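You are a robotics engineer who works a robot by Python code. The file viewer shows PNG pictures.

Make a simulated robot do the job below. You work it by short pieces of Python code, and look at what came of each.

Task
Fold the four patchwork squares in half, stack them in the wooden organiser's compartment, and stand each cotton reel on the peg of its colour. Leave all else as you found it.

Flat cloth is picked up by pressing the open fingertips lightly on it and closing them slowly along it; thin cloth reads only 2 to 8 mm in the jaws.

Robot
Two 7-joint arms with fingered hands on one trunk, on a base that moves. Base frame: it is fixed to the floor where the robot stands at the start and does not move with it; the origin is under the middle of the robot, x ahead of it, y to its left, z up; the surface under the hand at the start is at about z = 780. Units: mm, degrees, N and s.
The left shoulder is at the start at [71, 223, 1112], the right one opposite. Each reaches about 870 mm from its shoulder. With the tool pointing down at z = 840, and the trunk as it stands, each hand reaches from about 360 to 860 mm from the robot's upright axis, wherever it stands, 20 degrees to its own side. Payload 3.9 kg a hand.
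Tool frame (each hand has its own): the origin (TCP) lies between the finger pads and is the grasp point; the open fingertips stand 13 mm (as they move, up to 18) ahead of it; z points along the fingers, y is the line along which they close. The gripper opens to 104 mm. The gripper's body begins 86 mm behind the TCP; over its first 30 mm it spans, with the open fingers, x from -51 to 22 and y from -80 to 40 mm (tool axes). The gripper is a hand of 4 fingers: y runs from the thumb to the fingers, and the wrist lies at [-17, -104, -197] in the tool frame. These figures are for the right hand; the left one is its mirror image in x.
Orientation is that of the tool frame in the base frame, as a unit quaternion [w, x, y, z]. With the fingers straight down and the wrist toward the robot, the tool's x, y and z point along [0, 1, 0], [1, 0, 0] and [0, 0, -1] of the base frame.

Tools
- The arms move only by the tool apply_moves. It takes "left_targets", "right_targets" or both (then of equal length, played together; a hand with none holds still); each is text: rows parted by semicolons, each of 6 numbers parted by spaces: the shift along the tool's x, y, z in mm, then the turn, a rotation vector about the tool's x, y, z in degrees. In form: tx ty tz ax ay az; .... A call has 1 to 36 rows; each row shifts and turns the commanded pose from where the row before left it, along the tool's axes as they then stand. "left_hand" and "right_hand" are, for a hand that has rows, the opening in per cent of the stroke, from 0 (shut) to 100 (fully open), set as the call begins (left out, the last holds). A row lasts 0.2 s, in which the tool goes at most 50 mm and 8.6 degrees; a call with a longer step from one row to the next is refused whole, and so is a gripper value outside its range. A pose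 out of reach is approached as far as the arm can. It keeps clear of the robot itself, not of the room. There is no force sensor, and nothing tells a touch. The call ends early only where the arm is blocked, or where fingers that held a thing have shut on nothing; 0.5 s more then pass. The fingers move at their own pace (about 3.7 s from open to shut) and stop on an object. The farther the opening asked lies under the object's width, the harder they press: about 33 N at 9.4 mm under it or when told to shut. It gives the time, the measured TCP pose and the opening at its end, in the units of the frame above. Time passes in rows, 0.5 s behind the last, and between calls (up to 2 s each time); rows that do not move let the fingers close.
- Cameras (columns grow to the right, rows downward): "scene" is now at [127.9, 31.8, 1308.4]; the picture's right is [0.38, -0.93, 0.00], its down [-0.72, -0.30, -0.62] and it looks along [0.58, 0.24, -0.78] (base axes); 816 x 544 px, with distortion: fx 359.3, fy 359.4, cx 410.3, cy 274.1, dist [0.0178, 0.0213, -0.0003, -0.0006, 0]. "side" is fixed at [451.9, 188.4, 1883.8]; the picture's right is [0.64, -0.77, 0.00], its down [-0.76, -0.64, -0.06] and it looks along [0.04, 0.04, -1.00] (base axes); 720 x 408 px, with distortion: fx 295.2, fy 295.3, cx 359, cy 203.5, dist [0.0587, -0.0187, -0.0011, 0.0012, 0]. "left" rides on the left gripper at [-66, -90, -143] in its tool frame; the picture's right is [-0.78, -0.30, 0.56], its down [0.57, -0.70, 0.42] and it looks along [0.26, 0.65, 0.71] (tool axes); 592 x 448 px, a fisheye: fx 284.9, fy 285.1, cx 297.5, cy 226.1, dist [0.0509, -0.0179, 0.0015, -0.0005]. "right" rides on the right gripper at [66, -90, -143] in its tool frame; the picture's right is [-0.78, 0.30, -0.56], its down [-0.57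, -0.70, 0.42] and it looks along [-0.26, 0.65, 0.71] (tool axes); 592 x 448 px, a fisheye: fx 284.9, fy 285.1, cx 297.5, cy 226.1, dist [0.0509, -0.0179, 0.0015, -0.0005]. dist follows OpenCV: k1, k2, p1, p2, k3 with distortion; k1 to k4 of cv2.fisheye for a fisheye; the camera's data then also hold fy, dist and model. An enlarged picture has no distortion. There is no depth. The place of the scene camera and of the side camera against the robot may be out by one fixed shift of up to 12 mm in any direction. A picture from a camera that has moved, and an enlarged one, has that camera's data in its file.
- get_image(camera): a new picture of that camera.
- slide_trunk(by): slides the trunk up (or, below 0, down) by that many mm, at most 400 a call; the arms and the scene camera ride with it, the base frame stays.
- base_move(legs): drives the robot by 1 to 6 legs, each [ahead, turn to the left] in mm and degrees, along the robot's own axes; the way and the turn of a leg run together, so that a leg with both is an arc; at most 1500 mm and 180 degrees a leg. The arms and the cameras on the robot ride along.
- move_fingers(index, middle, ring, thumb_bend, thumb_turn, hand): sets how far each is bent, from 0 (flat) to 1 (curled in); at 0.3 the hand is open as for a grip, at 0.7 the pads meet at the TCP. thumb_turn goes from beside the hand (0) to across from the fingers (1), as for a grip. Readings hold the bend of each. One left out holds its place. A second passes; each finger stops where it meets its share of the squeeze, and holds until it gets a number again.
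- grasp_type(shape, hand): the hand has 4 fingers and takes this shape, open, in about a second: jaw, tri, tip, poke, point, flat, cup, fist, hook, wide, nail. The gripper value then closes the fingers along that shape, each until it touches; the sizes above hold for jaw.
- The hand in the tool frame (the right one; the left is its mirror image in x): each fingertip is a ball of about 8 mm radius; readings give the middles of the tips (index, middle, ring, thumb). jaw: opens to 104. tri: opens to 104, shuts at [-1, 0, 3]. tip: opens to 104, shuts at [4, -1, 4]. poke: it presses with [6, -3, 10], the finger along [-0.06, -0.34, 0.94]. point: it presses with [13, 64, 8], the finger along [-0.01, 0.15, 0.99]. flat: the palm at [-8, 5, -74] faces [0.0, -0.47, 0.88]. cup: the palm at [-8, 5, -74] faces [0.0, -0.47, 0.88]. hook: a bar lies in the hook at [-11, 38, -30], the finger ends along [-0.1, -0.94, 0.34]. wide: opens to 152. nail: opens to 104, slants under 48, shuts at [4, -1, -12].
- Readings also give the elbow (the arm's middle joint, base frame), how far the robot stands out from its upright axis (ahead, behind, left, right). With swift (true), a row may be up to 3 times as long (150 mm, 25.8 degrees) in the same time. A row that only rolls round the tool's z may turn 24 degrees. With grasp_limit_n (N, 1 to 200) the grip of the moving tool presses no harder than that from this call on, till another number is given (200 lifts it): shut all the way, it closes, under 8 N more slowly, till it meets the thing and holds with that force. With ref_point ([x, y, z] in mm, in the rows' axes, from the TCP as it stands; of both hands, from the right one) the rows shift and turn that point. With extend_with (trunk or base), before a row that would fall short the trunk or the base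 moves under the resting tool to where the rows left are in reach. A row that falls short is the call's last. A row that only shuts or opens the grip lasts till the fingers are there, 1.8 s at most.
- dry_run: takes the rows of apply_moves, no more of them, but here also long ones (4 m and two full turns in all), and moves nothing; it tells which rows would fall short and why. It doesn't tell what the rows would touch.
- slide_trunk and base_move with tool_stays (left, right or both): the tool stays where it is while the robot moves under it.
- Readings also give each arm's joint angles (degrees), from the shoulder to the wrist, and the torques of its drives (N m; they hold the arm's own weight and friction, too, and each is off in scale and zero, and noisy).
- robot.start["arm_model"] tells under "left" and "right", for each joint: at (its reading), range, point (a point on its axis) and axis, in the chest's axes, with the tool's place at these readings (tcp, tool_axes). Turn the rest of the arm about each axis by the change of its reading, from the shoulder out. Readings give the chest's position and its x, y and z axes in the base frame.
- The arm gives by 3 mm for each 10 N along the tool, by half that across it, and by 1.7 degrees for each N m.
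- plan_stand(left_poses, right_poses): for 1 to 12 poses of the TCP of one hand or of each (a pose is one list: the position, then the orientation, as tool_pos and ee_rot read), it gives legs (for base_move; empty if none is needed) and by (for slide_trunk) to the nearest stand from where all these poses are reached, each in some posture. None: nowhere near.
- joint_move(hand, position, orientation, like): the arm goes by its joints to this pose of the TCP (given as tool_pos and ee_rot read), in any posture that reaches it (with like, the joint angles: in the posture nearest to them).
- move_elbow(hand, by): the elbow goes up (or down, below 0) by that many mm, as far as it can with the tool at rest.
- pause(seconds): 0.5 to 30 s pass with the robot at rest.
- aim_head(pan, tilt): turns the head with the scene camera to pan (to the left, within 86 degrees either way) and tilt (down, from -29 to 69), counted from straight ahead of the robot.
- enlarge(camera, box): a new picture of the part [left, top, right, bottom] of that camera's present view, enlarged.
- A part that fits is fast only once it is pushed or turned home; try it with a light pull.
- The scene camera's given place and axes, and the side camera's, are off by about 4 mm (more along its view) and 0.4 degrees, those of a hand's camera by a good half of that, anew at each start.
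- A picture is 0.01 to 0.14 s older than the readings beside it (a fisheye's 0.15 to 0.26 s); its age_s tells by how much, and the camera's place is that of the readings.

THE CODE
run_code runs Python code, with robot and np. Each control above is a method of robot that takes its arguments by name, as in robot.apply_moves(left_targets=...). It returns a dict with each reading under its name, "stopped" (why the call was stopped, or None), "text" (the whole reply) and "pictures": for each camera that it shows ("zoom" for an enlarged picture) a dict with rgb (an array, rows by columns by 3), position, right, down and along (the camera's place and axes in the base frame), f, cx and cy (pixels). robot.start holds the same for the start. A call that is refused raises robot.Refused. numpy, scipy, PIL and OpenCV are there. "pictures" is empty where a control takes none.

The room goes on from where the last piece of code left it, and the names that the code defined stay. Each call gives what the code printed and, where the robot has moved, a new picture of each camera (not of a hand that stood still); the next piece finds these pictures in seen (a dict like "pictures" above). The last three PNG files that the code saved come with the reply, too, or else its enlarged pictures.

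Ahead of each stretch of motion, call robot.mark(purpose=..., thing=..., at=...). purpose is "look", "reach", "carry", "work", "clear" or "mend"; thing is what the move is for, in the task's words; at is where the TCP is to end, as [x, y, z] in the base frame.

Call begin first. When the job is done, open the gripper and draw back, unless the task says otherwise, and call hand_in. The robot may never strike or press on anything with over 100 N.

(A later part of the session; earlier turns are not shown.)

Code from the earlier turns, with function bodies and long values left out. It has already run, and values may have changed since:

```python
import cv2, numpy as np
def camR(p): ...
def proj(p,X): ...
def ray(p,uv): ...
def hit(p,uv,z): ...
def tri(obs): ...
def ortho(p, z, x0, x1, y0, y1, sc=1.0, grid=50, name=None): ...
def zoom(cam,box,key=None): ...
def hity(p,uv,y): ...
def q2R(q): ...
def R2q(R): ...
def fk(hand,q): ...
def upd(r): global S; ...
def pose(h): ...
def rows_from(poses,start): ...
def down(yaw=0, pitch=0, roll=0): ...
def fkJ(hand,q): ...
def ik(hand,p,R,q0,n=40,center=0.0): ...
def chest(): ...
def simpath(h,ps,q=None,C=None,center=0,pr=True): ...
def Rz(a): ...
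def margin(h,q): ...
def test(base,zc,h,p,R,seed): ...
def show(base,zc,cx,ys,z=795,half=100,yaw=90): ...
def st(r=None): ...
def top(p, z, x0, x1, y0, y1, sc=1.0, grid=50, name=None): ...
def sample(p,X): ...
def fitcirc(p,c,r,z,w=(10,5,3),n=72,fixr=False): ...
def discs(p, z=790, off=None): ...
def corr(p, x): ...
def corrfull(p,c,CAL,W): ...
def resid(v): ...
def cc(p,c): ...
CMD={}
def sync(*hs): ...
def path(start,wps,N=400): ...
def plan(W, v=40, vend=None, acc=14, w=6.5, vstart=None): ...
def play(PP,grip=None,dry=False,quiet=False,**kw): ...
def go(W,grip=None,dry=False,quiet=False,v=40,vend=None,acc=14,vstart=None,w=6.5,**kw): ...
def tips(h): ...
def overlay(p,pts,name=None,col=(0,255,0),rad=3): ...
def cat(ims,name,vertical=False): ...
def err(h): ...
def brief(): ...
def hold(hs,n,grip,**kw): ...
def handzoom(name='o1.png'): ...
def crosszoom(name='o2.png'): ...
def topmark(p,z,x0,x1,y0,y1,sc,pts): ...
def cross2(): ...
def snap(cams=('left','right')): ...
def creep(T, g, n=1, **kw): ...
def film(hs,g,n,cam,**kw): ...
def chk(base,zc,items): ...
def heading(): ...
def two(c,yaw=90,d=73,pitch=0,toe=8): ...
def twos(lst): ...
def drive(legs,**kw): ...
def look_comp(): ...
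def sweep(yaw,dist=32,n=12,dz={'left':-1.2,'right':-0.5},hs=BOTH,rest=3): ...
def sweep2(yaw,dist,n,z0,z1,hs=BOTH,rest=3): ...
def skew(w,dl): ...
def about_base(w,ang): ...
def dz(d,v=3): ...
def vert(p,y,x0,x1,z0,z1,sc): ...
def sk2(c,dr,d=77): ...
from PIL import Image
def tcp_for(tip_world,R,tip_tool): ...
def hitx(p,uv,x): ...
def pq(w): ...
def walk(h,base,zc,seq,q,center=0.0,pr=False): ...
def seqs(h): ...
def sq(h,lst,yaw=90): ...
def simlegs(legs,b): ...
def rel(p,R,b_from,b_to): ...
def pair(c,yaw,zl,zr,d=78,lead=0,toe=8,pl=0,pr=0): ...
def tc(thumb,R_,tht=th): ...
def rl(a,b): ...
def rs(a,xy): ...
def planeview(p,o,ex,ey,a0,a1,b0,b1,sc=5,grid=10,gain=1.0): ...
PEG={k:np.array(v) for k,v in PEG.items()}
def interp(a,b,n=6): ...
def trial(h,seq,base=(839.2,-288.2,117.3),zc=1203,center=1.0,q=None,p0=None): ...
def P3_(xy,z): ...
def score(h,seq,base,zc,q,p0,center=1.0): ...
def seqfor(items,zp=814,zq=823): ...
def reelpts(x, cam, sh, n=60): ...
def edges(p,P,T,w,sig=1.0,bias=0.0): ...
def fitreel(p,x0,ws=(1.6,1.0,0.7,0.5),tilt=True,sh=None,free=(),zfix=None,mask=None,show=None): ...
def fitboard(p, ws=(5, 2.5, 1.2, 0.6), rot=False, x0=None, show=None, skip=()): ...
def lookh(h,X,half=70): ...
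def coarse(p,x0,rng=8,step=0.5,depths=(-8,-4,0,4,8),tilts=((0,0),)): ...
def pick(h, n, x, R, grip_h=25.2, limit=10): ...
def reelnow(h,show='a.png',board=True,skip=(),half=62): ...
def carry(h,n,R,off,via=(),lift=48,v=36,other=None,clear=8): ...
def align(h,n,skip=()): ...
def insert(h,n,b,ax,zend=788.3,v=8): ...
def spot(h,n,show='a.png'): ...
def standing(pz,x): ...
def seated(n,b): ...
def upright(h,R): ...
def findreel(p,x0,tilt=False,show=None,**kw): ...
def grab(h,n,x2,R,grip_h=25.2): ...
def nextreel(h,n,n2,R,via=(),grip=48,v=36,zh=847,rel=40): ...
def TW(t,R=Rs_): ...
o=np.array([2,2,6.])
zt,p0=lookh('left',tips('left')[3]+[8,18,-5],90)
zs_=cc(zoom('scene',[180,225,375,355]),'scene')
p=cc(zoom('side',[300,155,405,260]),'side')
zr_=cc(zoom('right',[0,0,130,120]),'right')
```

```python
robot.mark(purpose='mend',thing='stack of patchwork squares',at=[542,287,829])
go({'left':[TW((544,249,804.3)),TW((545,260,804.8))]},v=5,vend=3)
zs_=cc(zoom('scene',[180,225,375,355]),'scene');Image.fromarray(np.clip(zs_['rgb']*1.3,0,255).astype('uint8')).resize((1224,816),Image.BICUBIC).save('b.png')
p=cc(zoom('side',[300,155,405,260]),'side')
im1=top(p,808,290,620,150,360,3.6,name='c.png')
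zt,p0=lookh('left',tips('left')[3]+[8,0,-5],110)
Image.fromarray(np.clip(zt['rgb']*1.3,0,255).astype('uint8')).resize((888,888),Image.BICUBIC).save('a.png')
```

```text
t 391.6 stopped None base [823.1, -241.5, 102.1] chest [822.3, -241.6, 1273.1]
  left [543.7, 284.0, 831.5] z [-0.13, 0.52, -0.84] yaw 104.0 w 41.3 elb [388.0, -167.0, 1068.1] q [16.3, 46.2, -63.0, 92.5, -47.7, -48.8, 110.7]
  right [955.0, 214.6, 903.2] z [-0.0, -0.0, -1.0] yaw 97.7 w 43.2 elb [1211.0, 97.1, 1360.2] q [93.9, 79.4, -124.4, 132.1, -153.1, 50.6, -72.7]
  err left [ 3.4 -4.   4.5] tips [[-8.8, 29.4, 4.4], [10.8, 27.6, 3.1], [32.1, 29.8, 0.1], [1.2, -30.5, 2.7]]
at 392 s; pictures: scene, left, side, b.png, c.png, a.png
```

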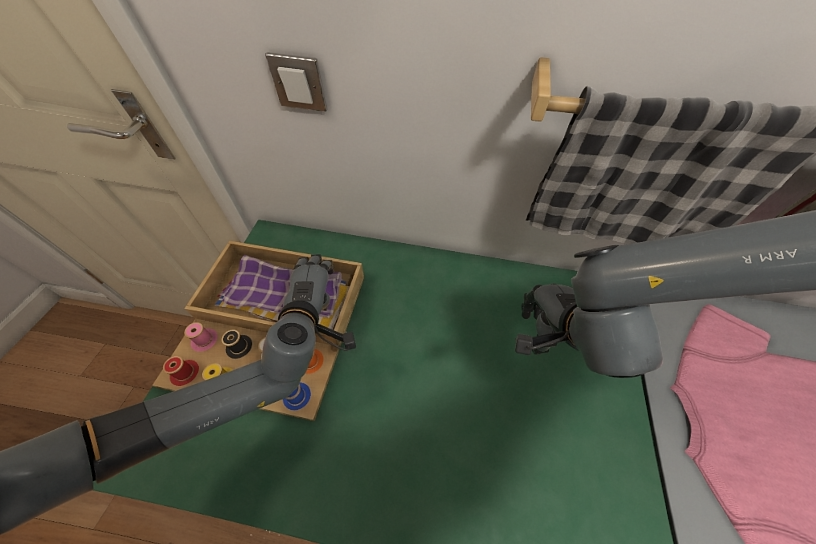

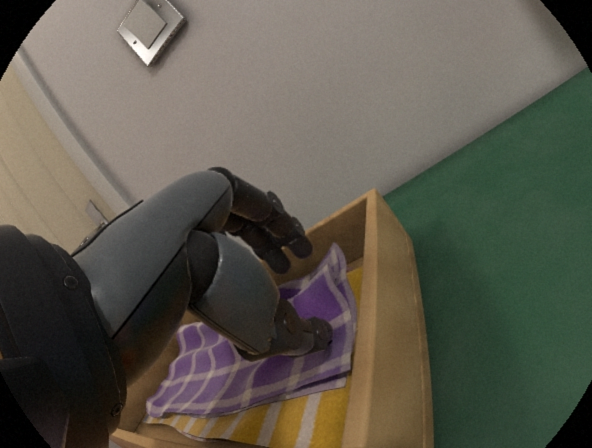

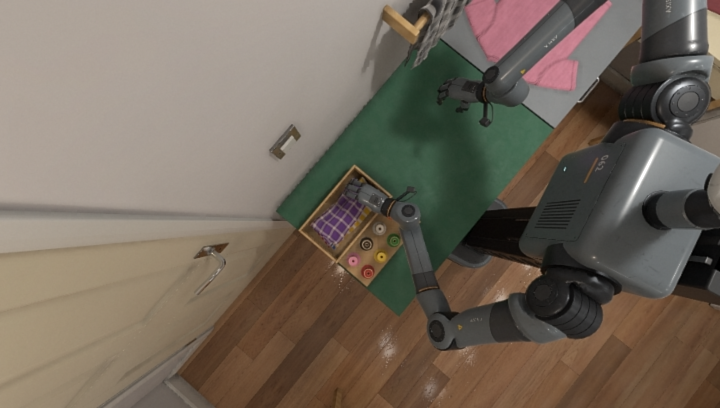

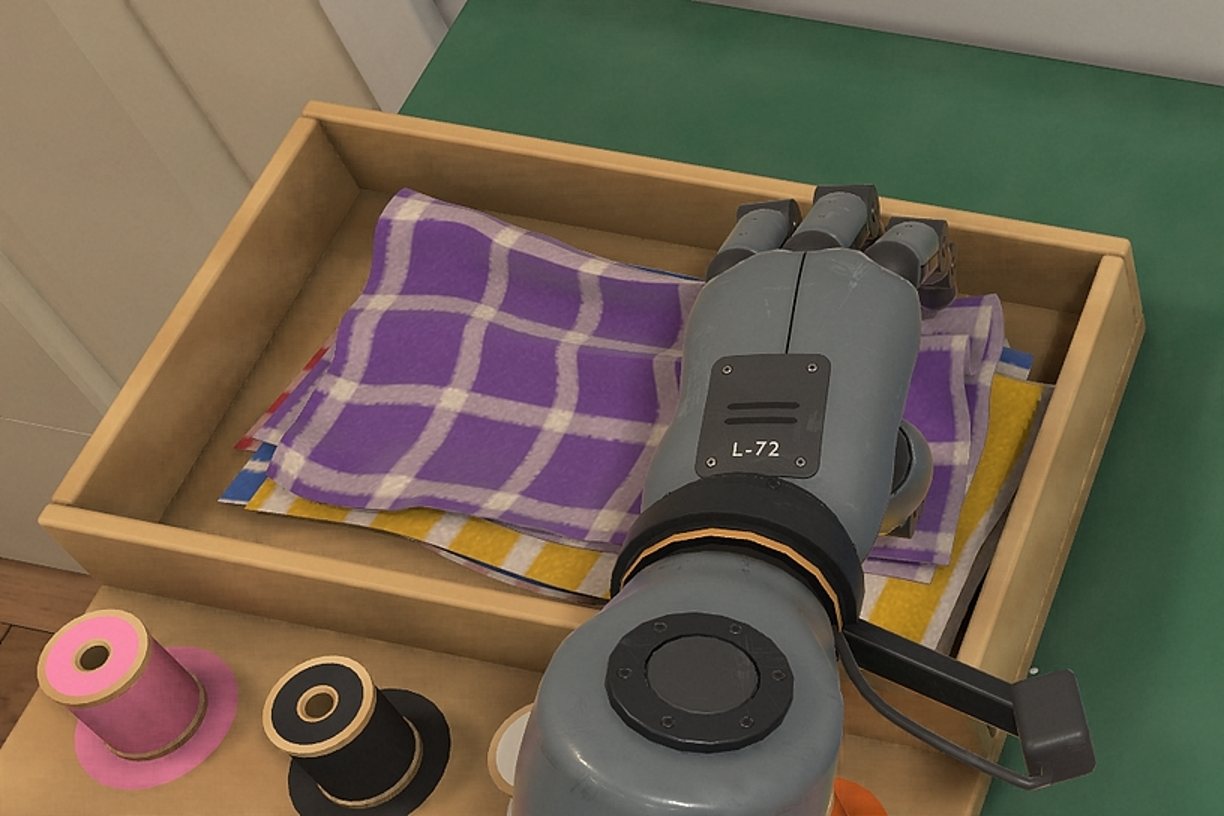

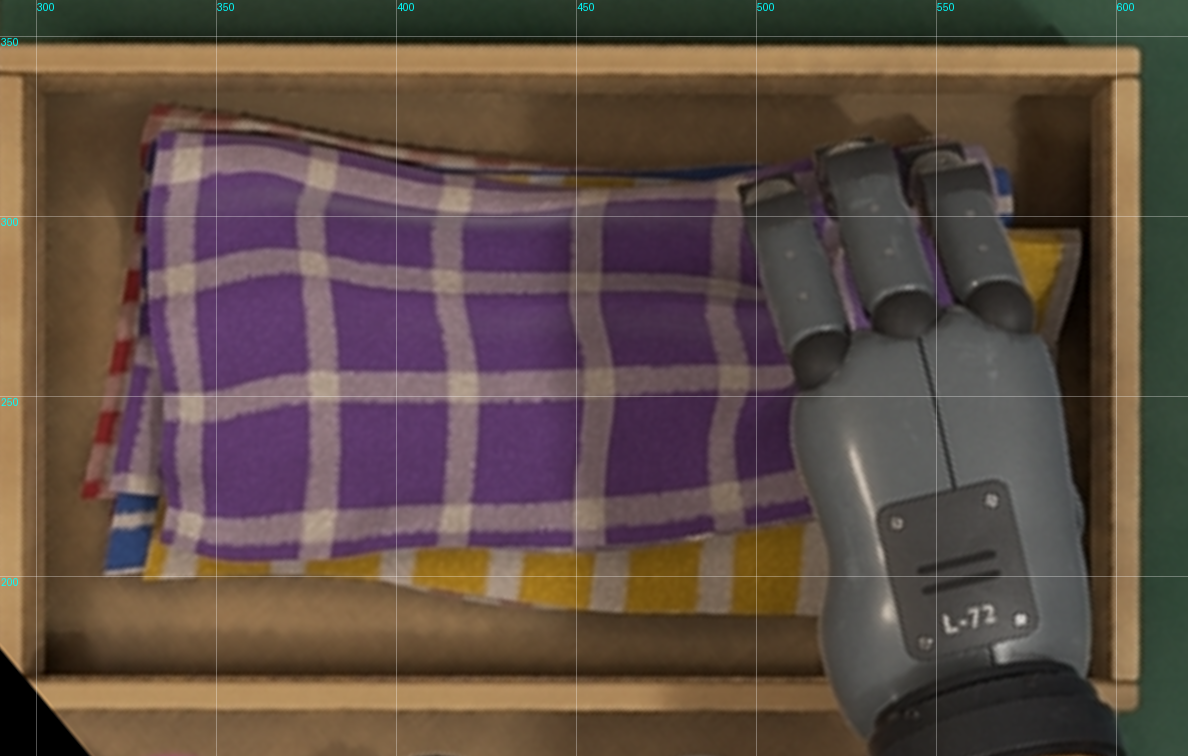

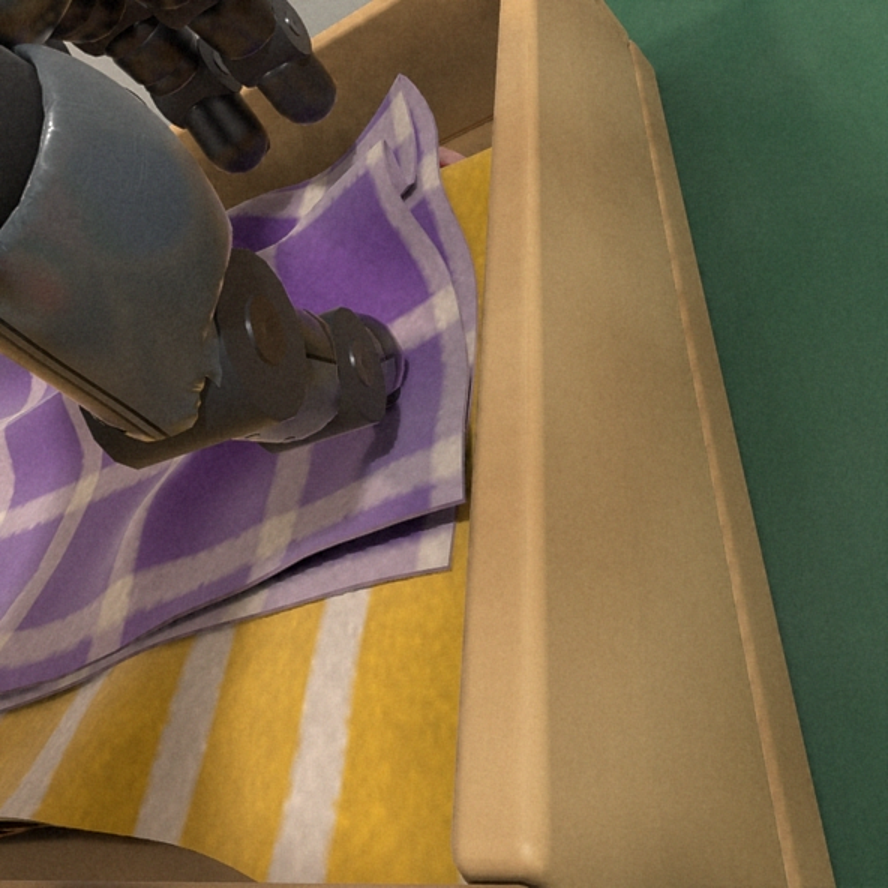

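```python
robot.mark(purpose='clear',thing='purple patchwork square',at=[680,170,950])
go({'left':[TW((545,259,809.5)),TW((544.5,252,809.5)),TW((544,245,809.5)),TW((544,241,822)),TW((546,240,850))]},v=7,vend=7,quiet=True)
zt,p0=lookh('left',np.array([555,265,812.]),90)
Image.fromarray(np.clip(zt['rgb']*1.3,0,255).astype('uint8')).resize((888,888),Image.BICUBIC).save('a.png')
cr,Rr_=CMD['right']
W={'left':[(np.array([590,245,925.]),down(106,25)),(np.array([690,190,960.]),down(110,12))],'right':[(cr+[0,-5,8],Rr_),(cr+[0,-10,15],Rr_)]}
go(W,dry=True)
```

```text
rows 7 every row is in reach
left fingertips at the last pose, as now bent (base frame): [[691.0, 218.0, 964.0], [673.0, 210.0, 964.0], [653.0, 203.0, 968.0], [702.0, 160.0, 953.0]]
right fingertips at the last pose, as now bent (base frame): [[941.0, 235.0, 913.0], [962.0, 238.0, 914.0], [983.0, 240.0, 918.0], [959.0, 174.0, 915.0]]
at 394 s; pictures: scene, left, side, a.png
```

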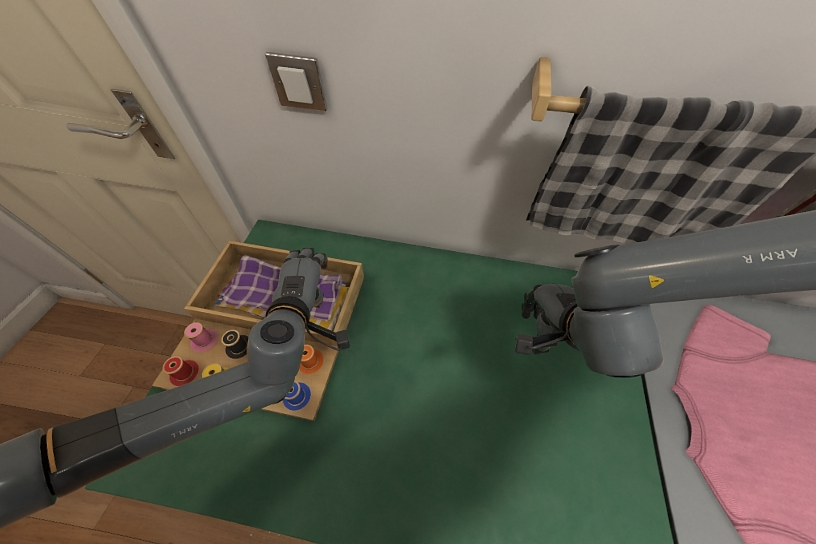

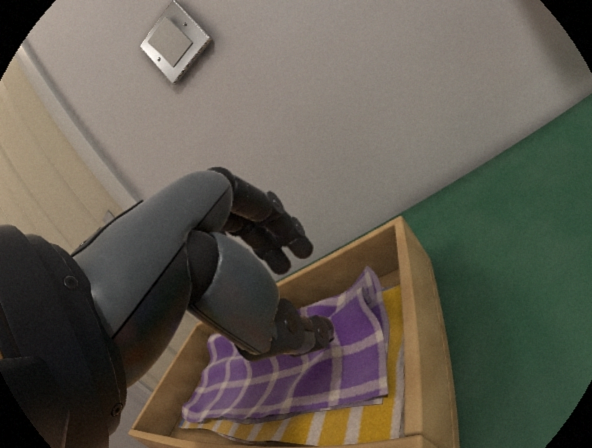

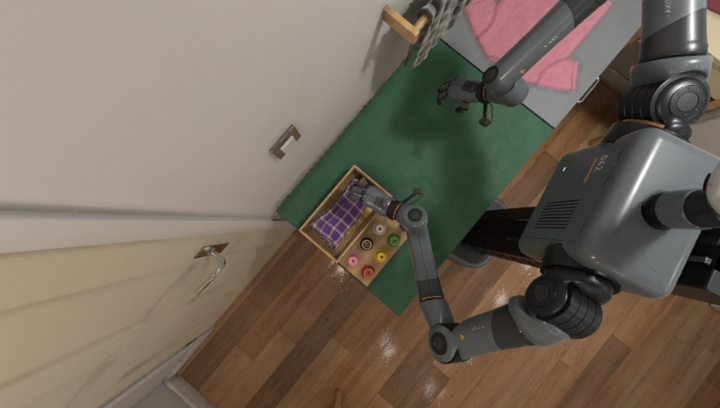

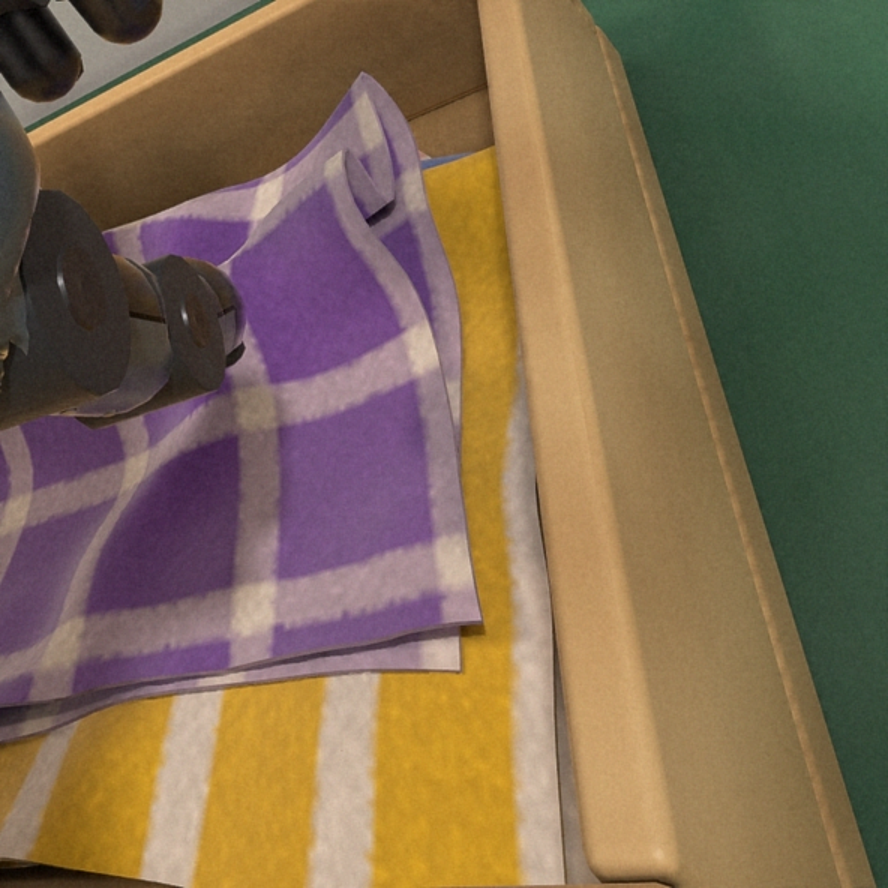

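```python
go(W,grip=100,v=26)
p=cc(zoom('side',[295,150,430,295]),'side')
im1=top(p,815,280,620,10,360,2.8,name='c.png')
zs_=cc(zoom('scene',[140,225,380,425]),'scene');Image.fromarray(np.clip(zs_['rgb']*1.3,0,255).astype('uint8')).resize((1224,816),Image.BICUBIC).save('b.png')
pz=cc(zoom('side',[335,195,425,290]),'side')
for n in PEG:
    f=fitcirc(pz,PEG[n],16,830.4,w=(2.0,1.2));print(n,(f[0][:2]-PEG[n]).round(1),round(f[1],2),round(f[2],2))
zl_=cc(zoom('left',[60,230,420,448]),'left');Image.fromarray(np.clip(zl_['rgb']*1.2,0,255).astype('uint8')).save('a.png')
```

```text
t 396.0 stopped None base [823.1, -241.5, 102.1] chest [821.8, -240.5, 1273.0]
  left [692.6, 187.6, 962.6] z [-0.07, 0.2, -0.98] yaw 109.9 w 104.0 elb [436.9, -122.0, 1042.9] q [22.4, 33.3, -66.5, 127.8, -15.8, -97.2, 80.7]
  right [954.5, 205.5, 918.0] z [-0.0, -0.0, -1.0] yaw 97.7 w 104.0 elb [1219.0, 86.1, 1367.9] q [96.2, 82.3, -124.9, 135.3, -151.4, 51.6, -74.5]
  err left [ 2.6 -2.4  2.6] tips [[-11.4, 58.5, 2.8], [11.5, 58.7, 4.3], [35.6, 58.8, 1.3], [0.5, -60.0, 1.0]]
  err right [-1.5 -4.2  3.1] tips [[11.6, 58.8, 3.4], [-10.5, 58.9, 3.7], [-34.7, 59.8, 1.0], [0.4, -60.3, 1.0]]
pink [-0.7  0.3] 16.1 1.0
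black [ 0.5 -0.3] 16.2 1.0
white [-1.   0.1] 16.08 1.0
orange [-0.5 -0.9] 16.15 1.0
red [ 1.4 -0.5] 16.19 1.0
yellow [1.1 0.4] 16.14 1.0
green [-0.4  0.8] 16.18 1.0
blue [ 0.2 -1.3] 16.16 1.0
at 396 s; pictures: scene, right, left, side, c.png, b.png, a.png
```

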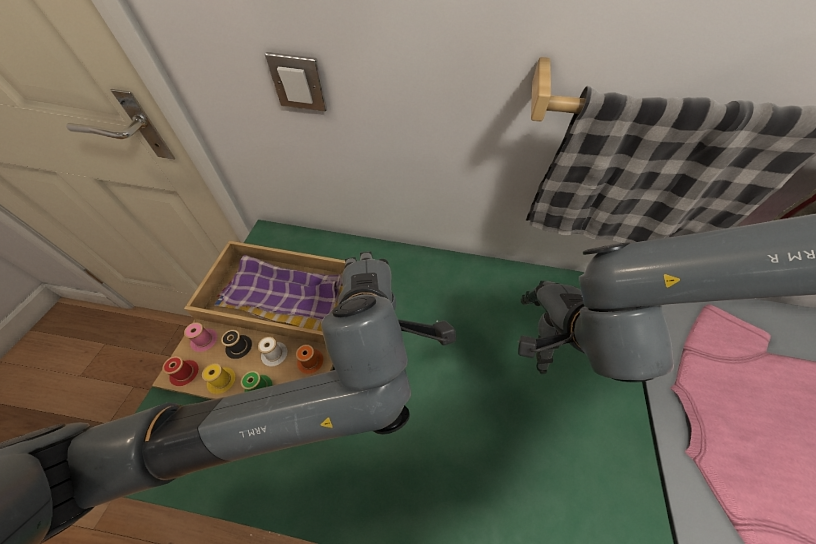

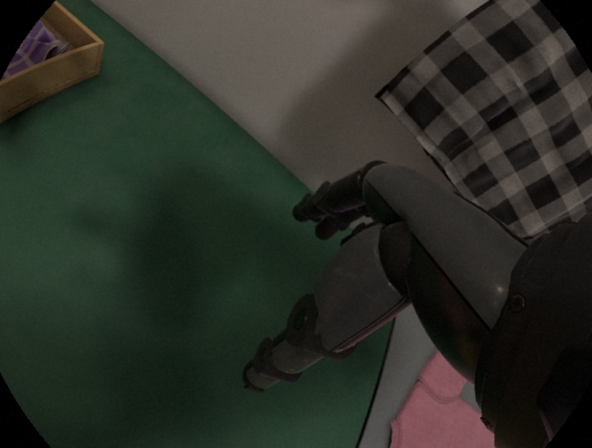

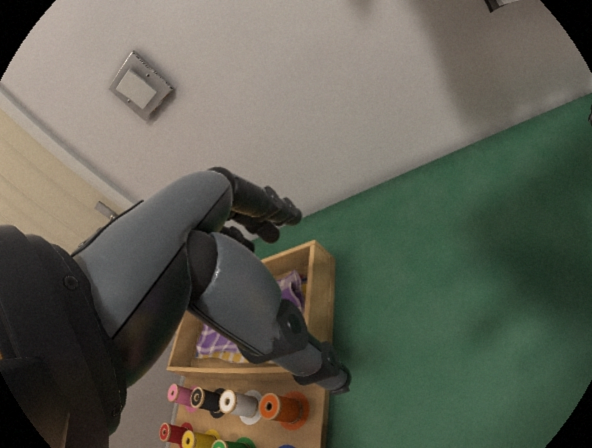

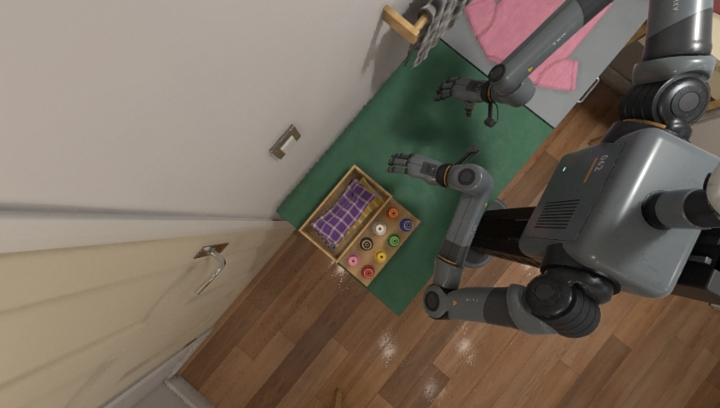

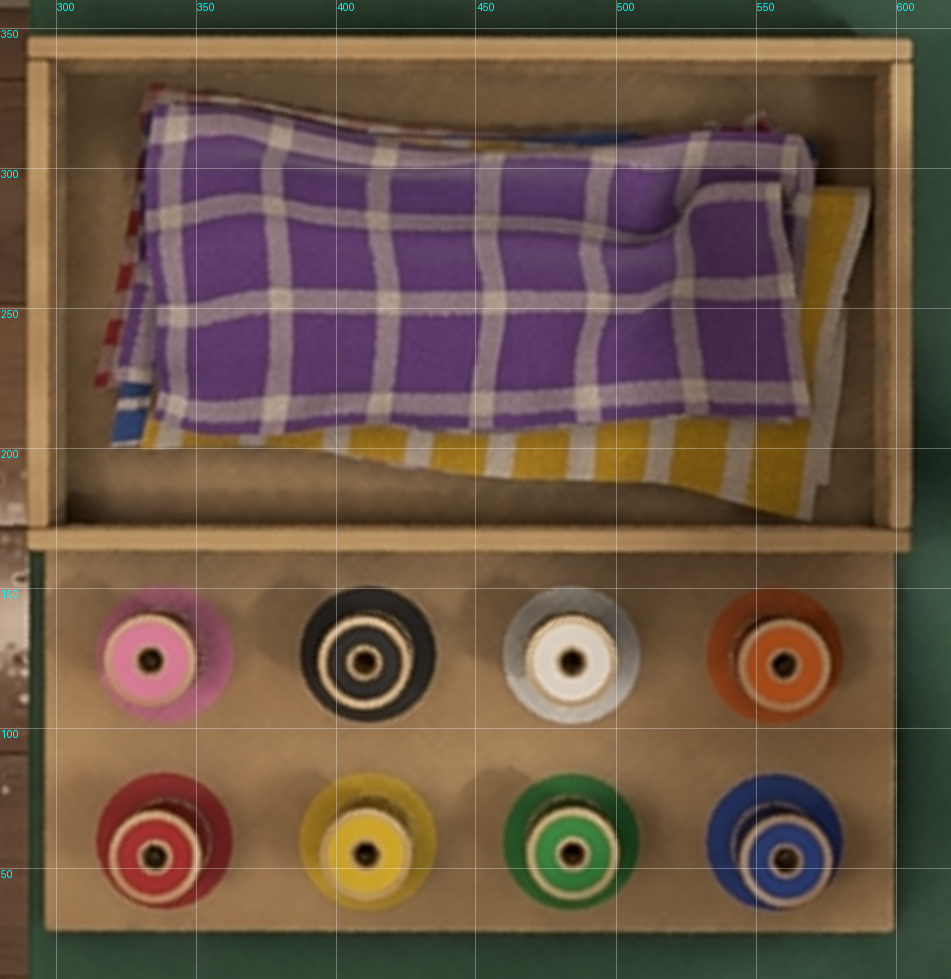

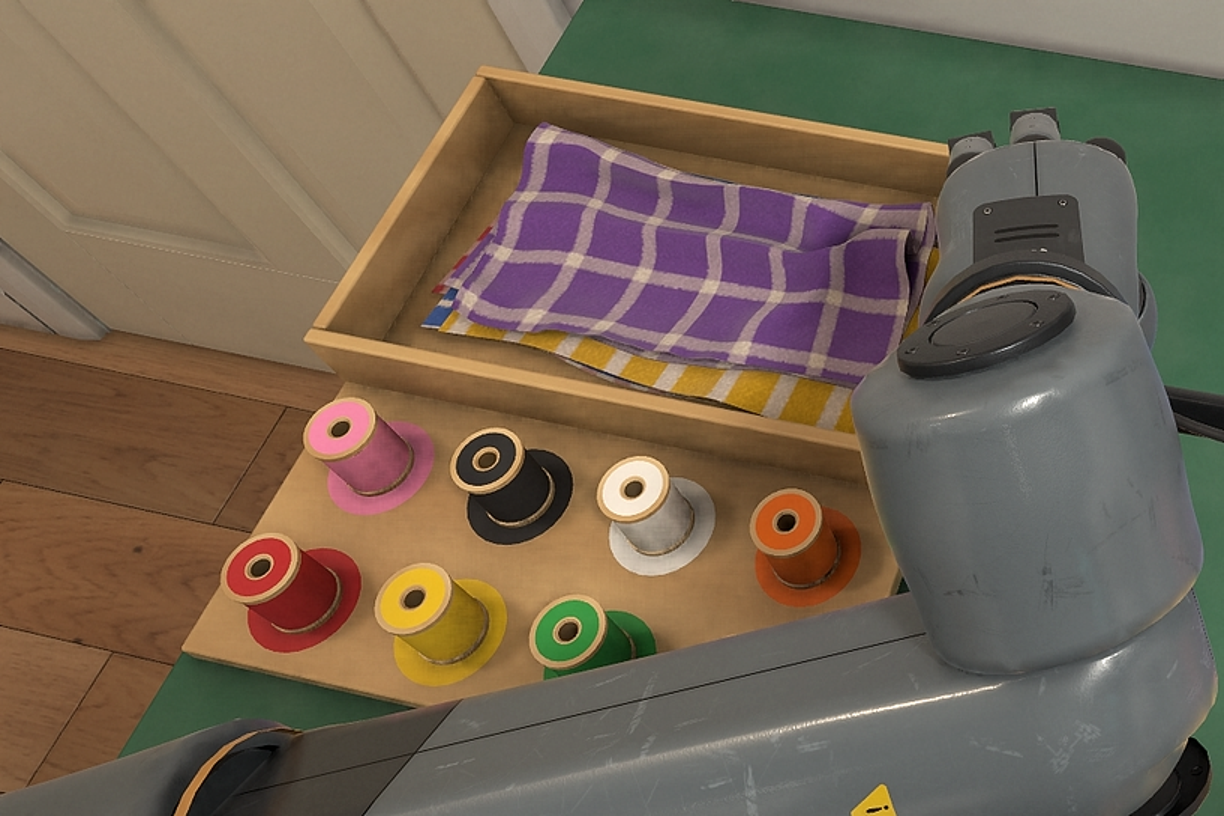

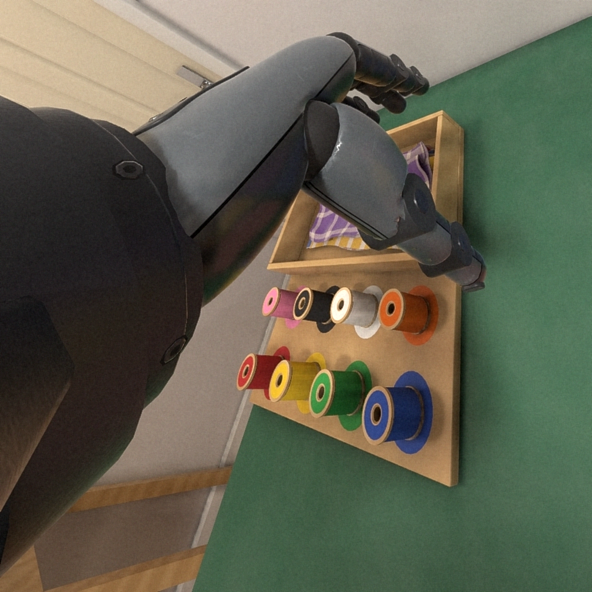

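Request:
hand_in()

```text
Handed in.
```

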